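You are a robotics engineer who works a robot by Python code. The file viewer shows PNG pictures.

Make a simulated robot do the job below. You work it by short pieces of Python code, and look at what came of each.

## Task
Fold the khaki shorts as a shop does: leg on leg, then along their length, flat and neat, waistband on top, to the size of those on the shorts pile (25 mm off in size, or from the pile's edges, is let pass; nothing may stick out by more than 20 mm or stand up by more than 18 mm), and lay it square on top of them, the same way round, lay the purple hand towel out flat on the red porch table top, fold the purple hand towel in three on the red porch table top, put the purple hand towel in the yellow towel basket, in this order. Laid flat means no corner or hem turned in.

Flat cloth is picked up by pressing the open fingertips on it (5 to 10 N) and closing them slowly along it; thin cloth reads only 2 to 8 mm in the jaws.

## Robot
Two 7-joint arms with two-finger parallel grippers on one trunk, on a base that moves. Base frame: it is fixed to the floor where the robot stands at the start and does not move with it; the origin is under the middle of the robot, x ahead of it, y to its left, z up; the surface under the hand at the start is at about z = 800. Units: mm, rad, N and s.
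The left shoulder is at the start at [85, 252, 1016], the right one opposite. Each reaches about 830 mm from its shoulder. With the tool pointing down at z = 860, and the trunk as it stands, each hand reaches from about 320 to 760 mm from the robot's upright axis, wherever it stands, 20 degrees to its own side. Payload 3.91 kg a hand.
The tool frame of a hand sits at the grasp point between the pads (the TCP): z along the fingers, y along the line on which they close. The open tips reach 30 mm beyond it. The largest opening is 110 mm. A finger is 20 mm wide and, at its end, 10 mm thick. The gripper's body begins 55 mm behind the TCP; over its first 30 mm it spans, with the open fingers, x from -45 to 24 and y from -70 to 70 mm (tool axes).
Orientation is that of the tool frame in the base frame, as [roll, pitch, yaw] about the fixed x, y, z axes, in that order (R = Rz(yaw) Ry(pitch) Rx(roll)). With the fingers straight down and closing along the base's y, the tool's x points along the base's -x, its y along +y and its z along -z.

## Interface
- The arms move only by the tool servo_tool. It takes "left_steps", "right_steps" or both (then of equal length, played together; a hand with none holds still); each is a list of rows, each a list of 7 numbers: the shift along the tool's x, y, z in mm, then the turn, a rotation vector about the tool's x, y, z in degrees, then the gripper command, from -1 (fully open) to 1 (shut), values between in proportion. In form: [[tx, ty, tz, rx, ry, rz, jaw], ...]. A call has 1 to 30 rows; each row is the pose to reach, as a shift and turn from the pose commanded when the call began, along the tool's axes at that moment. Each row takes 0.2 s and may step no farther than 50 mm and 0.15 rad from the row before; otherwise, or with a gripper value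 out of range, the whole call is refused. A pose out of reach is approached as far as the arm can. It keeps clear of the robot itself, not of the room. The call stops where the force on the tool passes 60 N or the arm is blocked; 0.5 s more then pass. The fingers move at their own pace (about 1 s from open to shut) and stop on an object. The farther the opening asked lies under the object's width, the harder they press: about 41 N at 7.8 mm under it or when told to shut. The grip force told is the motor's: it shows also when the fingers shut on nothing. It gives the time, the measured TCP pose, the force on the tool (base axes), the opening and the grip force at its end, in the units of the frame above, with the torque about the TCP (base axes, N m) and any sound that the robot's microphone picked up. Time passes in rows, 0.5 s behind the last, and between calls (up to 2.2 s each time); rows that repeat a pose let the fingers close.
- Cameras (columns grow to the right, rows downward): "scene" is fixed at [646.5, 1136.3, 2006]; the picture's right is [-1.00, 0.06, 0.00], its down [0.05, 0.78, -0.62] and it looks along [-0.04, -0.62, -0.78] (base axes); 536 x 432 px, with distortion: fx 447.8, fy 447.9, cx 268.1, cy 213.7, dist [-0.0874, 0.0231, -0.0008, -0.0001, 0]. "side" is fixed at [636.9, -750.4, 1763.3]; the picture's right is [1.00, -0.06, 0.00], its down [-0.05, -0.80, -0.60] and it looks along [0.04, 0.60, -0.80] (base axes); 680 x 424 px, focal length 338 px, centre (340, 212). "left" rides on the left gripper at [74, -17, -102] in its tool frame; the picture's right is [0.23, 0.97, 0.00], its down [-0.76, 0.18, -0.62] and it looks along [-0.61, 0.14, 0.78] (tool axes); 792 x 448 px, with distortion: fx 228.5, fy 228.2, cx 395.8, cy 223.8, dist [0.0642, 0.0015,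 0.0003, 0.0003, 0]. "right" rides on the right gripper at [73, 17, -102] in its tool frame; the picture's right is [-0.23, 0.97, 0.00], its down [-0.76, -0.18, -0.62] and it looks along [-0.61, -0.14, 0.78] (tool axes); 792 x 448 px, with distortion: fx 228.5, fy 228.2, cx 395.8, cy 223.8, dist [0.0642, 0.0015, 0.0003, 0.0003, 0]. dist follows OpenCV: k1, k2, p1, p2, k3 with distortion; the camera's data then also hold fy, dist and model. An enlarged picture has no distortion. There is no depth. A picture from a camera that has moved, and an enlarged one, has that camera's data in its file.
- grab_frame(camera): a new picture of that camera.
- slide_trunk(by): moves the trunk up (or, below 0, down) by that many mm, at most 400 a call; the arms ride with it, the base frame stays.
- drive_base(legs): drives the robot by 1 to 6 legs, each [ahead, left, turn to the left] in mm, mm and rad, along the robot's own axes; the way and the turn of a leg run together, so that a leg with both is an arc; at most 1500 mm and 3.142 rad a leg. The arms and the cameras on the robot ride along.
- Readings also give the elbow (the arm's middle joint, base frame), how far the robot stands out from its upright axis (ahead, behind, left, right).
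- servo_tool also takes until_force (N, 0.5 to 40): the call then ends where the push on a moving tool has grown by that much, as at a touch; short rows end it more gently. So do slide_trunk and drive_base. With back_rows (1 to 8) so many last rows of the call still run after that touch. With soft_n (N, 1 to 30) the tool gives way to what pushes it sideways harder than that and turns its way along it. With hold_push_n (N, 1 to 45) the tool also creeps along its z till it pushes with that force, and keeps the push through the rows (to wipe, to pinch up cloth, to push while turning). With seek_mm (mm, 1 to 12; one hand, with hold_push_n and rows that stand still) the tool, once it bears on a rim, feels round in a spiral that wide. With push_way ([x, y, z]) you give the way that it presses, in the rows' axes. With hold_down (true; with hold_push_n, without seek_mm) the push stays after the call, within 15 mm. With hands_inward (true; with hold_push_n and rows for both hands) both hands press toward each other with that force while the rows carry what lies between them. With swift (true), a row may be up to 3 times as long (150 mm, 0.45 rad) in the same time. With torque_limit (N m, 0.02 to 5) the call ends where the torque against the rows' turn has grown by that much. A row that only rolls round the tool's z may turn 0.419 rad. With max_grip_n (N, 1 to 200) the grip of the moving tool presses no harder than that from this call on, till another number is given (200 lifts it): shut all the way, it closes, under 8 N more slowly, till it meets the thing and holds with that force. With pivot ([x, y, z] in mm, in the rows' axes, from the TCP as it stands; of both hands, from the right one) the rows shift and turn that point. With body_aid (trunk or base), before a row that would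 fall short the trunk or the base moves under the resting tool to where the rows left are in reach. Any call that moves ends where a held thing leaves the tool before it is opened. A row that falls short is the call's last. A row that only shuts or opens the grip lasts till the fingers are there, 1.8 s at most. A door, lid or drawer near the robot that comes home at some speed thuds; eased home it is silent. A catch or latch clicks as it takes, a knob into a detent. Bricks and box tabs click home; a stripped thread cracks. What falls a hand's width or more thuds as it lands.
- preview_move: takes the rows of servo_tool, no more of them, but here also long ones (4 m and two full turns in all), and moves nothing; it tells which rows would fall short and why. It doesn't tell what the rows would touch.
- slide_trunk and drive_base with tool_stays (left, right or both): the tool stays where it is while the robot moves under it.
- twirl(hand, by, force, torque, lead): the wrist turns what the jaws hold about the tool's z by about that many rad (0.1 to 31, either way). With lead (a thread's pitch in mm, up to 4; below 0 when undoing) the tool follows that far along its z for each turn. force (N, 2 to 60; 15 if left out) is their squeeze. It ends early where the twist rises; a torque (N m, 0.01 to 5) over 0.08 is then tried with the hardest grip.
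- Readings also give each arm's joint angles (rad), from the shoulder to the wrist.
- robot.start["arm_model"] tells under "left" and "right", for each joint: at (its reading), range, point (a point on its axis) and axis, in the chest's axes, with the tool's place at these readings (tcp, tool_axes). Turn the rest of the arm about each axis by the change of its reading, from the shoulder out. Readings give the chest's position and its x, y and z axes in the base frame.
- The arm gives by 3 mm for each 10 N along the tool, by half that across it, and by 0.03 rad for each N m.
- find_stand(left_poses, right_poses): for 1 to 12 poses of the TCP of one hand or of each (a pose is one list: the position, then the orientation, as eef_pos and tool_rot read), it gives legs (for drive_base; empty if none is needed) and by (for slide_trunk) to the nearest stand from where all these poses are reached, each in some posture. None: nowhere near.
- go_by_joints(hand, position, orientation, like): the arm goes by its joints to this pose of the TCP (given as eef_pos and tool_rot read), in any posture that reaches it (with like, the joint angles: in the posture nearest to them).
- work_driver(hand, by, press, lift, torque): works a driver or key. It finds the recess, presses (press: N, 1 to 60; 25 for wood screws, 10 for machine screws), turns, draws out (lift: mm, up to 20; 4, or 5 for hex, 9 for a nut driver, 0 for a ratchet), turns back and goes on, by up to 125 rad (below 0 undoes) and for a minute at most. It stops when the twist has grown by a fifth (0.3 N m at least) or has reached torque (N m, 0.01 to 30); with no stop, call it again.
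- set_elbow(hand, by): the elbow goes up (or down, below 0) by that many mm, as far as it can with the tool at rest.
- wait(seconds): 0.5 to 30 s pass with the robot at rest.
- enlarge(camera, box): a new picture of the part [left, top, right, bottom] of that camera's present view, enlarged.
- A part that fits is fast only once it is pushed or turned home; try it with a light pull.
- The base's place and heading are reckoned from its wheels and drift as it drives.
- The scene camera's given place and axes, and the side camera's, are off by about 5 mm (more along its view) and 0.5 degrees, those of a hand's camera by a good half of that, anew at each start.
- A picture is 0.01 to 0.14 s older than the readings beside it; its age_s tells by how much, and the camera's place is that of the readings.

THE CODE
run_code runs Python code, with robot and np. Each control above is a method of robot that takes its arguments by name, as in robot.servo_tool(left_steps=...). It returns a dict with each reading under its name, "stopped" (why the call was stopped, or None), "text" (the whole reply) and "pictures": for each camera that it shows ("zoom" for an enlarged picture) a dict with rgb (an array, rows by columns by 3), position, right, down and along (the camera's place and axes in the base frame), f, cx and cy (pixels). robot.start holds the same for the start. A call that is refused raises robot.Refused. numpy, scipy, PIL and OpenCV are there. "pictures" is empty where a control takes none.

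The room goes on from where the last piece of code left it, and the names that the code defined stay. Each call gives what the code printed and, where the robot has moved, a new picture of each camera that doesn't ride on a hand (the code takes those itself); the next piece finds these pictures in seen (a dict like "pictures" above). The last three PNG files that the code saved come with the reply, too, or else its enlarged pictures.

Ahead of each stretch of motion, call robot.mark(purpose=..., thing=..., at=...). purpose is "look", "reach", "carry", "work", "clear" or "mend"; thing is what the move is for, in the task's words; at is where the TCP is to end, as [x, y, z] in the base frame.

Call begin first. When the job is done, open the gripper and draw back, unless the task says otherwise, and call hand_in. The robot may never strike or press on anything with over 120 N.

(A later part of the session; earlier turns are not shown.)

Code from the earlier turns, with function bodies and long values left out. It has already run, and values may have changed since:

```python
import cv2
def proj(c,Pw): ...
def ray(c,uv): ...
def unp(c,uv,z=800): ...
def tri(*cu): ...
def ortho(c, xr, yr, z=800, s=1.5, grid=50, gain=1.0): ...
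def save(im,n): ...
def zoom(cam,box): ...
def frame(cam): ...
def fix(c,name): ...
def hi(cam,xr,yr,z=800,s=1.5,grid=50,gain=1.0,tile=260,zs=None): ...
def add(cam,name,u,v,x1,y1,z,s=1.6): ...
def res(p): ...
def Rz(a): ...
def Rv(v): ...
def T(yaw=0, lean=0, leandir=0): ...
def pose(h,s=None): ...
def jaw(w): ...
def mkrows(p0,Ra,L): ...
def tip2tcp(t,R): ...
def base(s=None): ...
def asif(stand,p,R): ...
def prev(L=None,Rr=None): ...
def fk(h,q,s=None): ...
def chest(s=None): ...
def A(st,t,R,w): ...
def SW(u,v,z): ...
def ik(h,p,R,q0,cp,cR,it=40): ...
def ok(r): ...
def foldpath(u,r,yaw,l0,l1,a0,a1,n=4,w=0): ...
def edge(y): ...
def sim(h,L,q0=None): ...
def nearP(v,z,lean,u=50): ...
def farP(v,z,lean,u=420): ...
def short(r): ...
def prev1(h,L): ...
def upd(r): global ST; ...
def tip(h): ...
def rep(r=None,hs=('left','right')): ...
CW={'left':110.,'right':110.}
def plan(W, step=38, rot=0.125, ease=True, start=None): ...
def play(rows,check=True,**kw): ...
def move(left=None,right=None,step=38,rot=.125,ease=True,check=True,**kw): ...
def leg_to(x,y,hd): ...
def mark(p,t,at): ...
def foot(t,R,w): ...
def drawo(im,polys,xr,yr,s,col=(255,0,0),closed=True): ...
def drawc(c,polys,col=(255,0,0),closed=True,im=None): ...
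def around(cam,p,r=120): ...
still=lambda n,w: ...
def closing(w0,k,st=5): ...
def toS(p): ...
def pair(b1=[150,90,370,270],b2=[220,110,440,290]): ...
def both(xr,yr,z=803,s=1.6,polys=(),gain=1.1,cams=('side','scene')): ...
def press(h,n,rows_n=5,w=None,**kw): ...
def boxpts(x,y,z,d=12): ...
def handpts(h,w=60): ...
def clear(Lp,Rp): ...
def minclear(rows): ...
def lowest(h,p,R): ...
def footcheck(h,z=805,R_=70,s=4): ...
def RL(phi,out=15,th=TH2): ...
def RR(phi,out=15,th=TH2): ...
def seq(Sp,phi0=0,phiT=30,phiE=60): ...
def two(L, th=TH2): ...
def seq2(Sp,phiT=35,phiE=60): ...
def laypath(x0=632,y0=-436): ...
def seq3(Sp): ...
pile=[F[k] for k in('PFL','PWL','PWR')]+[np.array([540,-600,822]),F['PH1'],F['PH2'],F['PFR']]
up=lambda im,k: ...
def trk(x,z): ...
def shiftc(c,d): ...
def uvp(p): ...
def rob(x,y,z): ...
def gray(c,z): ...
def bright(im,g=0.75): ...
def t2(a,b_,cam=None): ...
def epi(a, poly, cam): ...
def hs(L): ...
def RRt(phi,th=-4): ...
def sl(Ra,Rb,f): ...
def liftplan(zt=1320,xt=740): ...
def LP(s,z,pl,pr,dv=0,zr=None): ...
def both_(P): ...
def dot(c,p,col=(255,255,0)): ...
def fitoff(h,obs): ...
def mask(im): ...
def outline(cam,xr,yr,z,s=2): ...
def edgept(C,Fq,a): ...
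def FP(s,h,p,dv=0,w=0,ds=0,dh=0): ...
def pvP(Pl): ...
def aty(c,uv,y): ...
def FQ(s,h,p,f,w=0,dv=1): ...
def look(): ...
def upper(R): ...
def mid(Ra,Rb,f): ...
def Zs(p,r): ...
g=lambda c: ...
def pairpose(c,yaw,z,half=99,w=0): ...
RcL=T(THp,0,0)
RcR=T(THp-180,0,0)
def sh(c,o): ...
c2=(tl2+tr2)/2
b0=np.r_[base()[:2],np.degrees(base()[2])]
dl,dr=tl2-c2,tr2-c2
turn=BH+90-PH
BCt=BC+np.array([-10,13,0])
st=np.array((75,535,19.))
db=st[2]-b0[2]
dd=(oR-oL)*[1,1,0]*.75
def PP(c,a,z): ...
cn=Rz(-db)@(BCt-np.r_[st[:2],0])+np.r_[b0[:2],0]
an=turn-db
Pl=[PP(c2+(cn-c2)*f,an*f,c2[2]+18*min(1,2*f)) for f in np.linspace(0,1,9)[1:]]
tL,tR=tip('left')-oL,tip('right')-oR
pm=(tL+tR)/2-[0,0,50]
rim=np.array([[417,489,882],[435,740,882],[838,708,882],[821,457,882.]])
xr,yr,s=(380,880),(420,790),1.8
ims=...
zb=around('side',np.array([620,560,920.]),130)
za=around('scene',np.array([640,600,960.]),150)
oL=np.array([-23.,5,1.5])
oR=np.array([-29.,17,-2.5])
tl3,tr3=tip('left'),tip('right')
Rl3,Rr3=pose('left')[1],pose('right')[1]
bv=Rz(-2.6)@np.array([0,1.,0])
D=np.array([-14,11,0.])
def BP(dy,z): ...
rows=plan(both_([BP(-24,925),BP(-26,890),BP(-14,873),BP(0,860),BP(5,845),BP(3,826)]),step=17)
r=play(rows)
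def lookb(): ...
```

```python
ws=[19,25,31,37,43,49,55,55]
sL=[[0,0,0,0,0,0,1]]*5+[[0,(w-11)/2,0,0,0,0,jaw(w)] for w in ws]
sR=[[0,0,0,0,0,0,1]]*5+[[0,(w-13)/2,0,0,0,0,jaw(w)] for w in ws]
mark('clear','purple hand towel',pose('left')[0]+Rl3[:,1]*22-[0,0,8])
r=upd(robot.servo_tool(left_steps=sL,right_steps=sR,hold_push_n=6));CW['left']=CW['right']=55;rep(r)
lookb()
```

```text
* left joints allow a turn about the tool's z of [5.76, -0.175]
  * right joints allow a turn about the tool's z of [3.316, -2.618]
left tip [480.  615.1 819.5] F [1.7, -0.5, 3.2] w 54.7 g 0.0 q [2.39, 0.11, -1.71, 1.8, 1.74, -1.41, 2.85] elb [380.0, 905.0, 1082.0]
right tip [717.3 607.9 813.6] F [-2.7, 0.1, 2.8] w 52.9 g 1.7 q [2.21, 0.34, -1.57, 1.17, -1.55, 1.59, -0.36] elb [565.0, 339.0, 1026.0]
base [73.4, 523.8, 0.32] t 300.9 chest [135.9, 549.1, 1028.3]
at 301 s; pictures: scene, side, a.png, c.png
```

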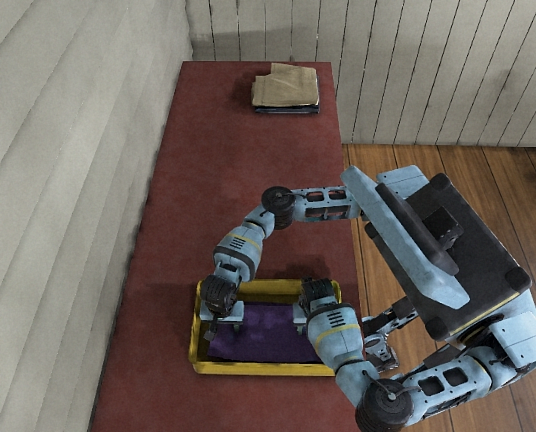

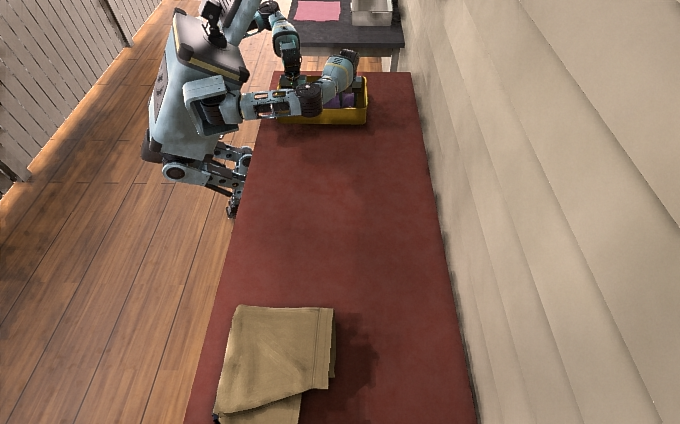

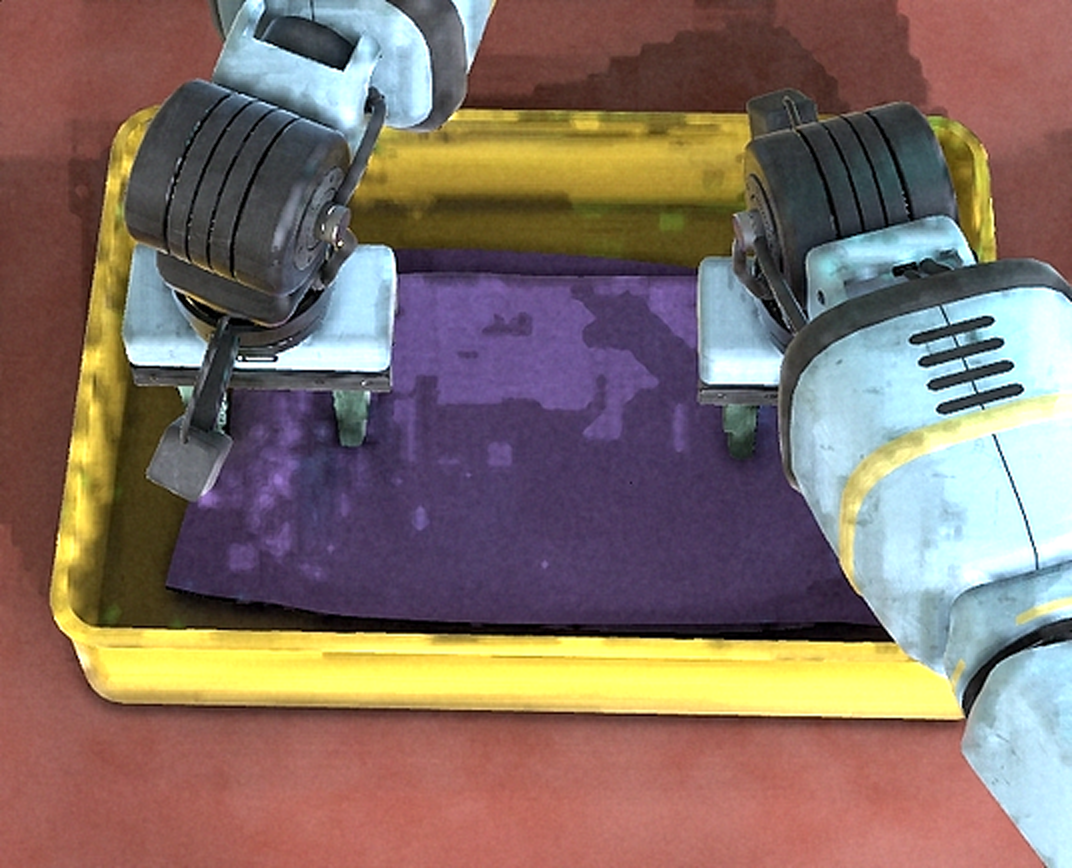

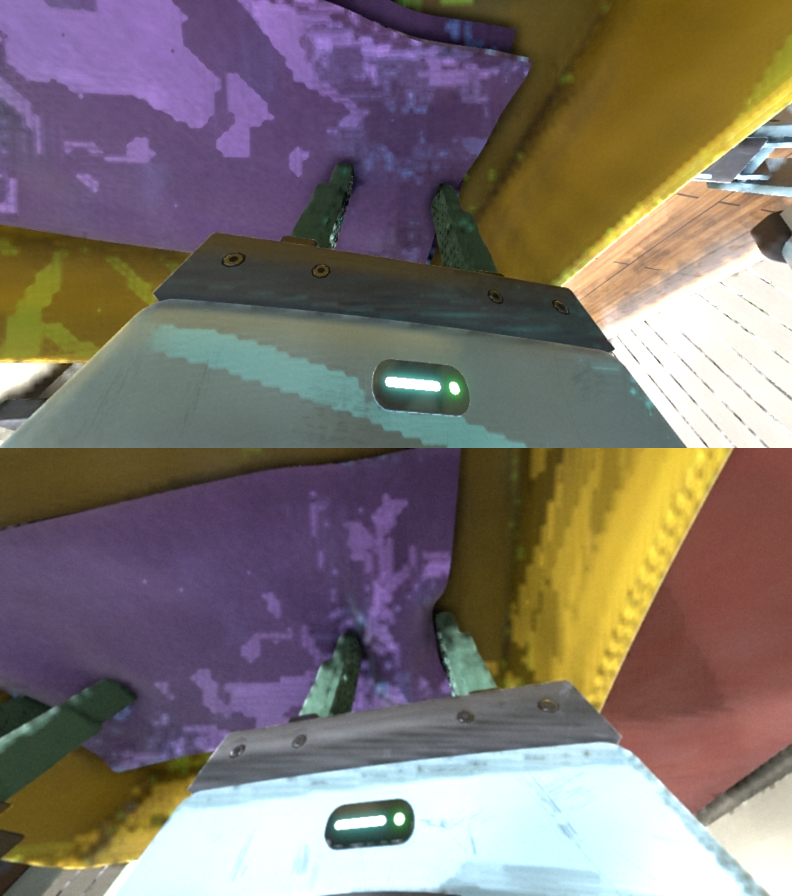

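```python
tl4,tr4=tip('left'),tip('right')
eL=rob(390,235,1020);eR=rob(410,-250,1020)
RLe=T(55,0,0);RRe=T(-80,0,0)
rows=plan(dict(left=[(tl4+[0,0,25],Rl3,55),(tl4+[-3,5,120],Rl3,65),(eL,RLe,110)],right=[(tr4+[0,0,25],Rr3,55),(tr4+[-3,-8,122],Rr3,65),(eR,RRe,110)]),step=30)
print(minclear(rows))
mark('clear','purple hand towel',rows['left'][-1][0])
r=play(rows,max_grip_n=200);rep(r)
za=around('scene',np.array([630,600,815.]),200)
save(cv2.resize(np.clip(za['rgb']*1.5,0,255).astype(np.uint8),None,fx=2,fy=2,interpolation=cv2.INTER_CUBIC),'a.png')
save(both((380,880),(420,790),z=812,s=1.8,gain=1.6,cams=('scene',)),'b.png')
save(both((280,700),(-760,-300),z=840,s=1.7,gain=1.2),'c.png')
```

```text
96
  * left joints allow a turn about the tool's z of [4.887, -1.047]
  * right joints allow a turn about the tool's z of [3.316, -2.793]
left tip [ 370.3  869.8 1019.7] F [-0.1, -0.1, 0.5] w 108.7 g 0.0 q [2.56, 0.89, -1.28, 2.06, 2.1, -1.96, 1.95] elb [196.0, 1089.0, 1111.0]
right tip [ 542.2  415.5 1018.5] F [-0.2, -0.1, -0.6] w 109.0 g 0.0 q [2.64, 0.96, -1.4, 2.01, -1.07, 1.93, -0.25] elb [495.0, 135.0, 1117.0]
base [73.5, 523.8, 0.32] t 304.6 chest [136.5, 549.1, 1027.4]
at 305 s; pictures: scene, side, a.png, b.png, c.png
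```

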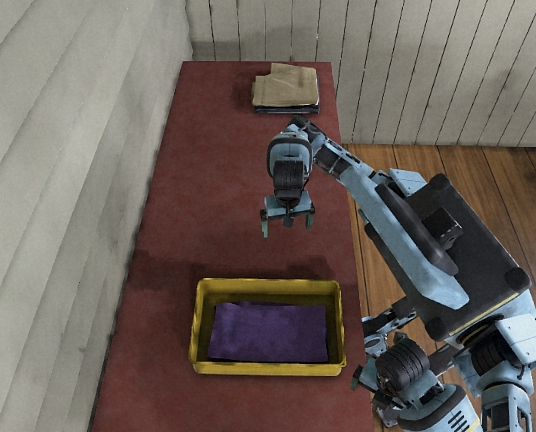

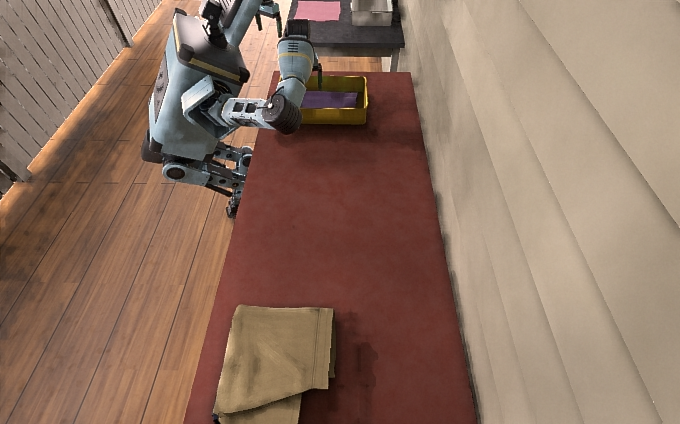

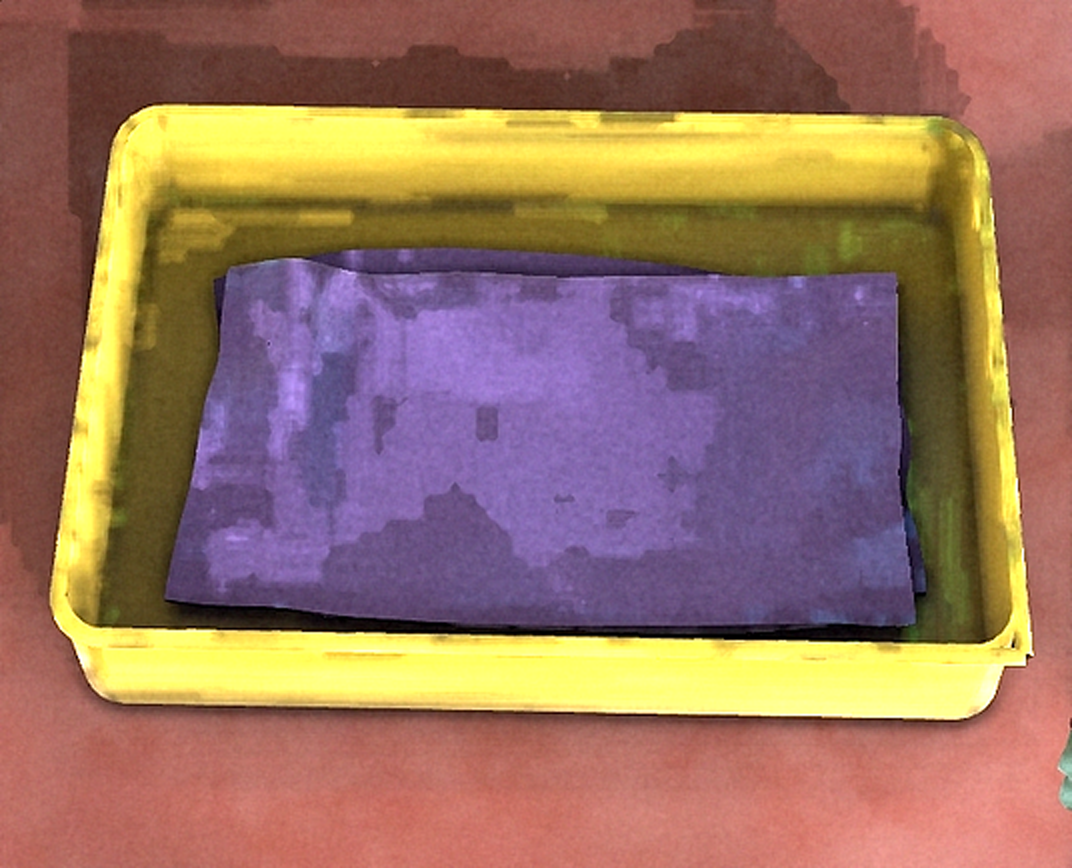

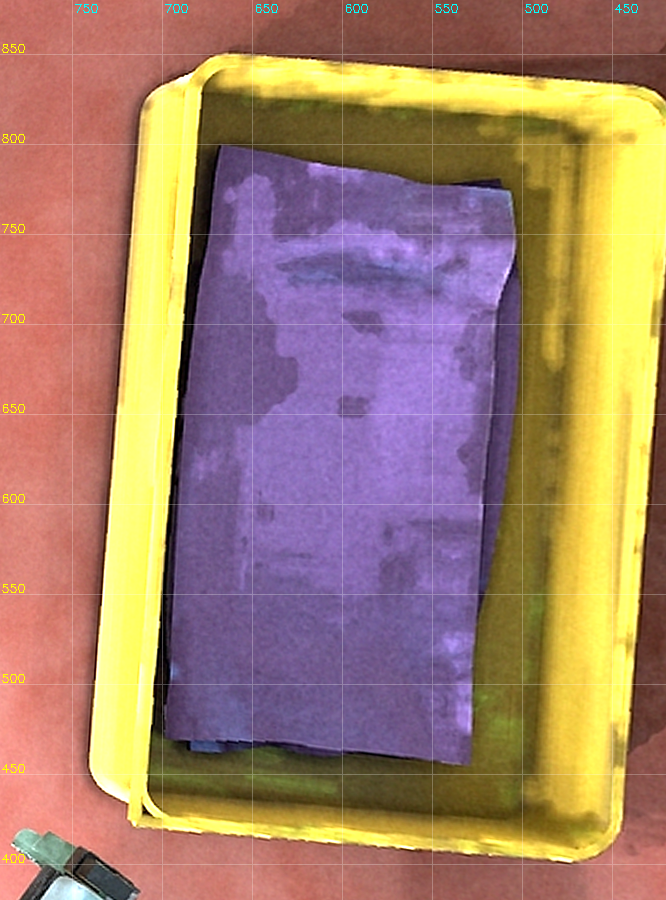

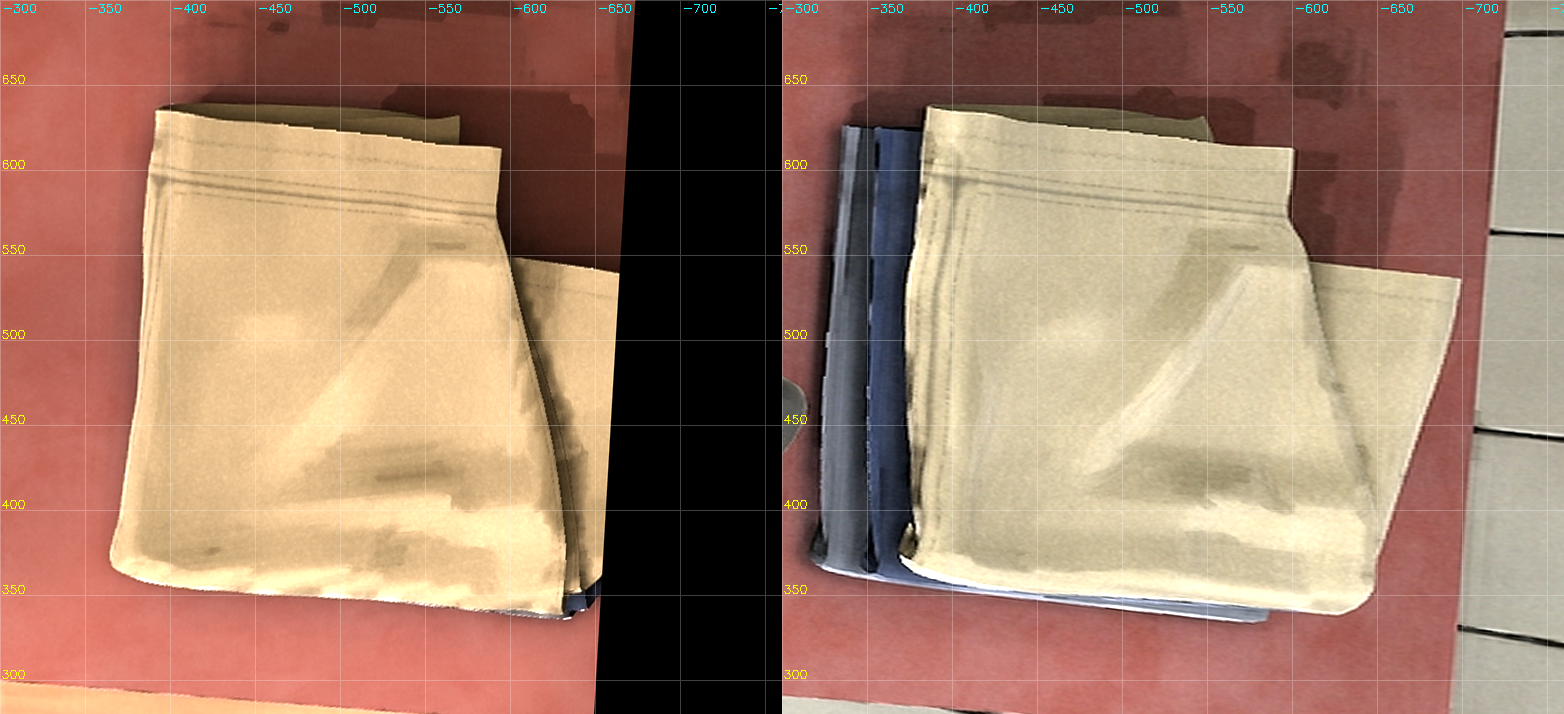

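```python
print(np.round(pile,0))
xr,yr,s=(280,700),(-760,-300),1.7
pl=[np.array(pile,float)]
pl=[np.c_[p[:,:2],np.full(len(p),830.)] for p in pl]
now=drawo(hi('scene',xr,yr,z=832,s=s,gain=1.2),pl,xr,yr,s)
c0=fix(robot.start['pictures']['scene'],'scene')
then=drawo(ortho(c0,xr,yr,822,s,50,1.4),pl,xr,yr,s)
save(hs([then,now]),'a.png')
c1=fix(robot.start['pictures']['side'],'side')
save(hs([drawo(ortho(c1,xr,yr,822,s,50,1.4),pl,xr,yr,s),drawo(hi('side',xr,yr,z=840,s=s,gain=1.1),pl,xr,yr,s)]),'b.png')
z1=around('scene',np.array([490,-520,830.]),210)
save(cv2.resize(g(z1),None,fx=1.8,fy=1.8,interpolation=cv2.INTER_CUBIC),'c.png')
```

```text
[[ 358. -374.  827.]
 [ 623. -385.  822.]
 [ 609. -577.  821.]
 [ 540. -600.  822.]
 [ 535. -672.  817.]
 [ 520. -691.  814.]
 [ 338. -643.  825.]]
at 305 s; pictures: a.png, b.png, c.png
```

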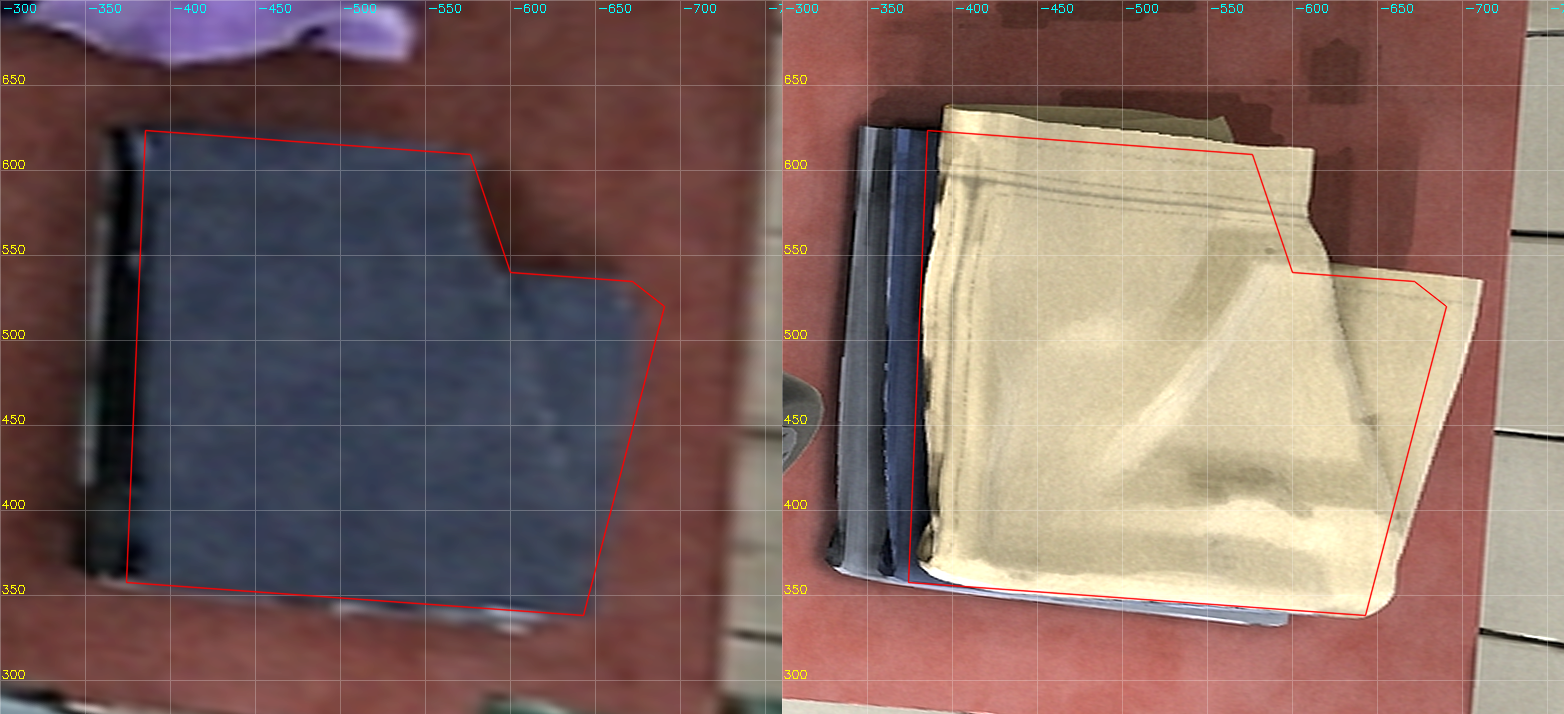

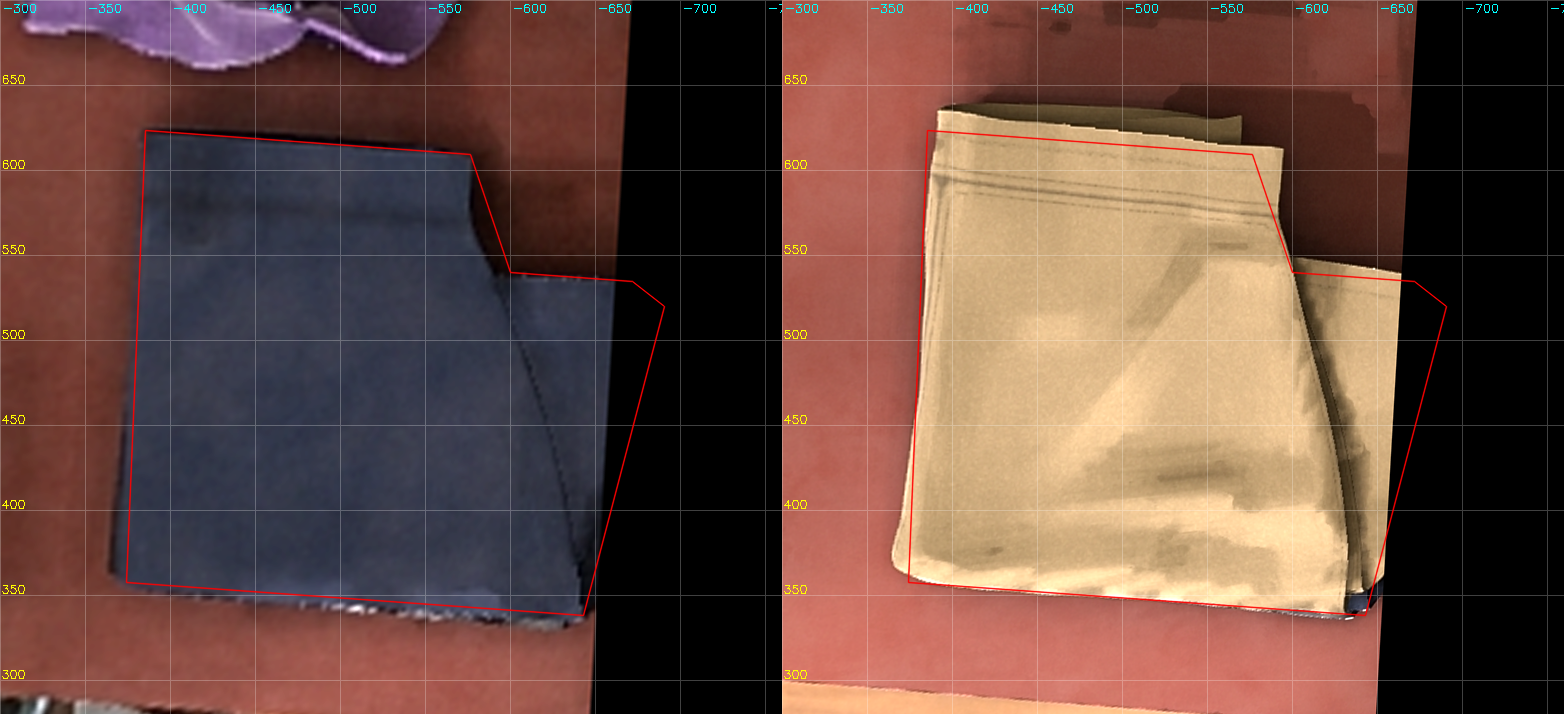

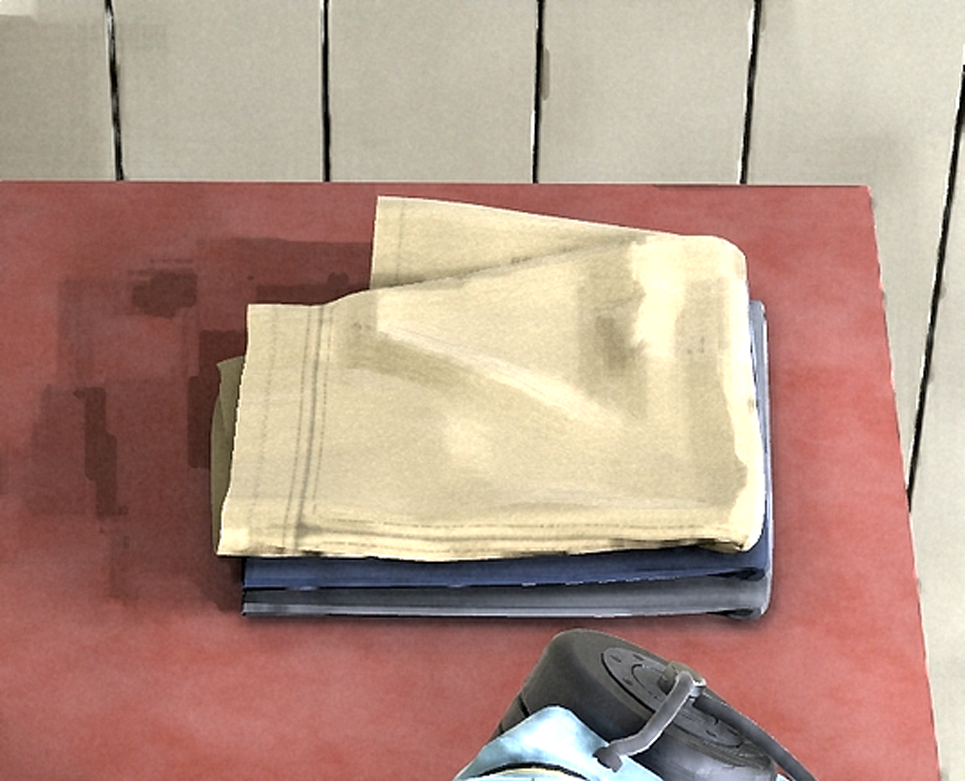

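Request:
hand_in()

```text
Handed in.
```

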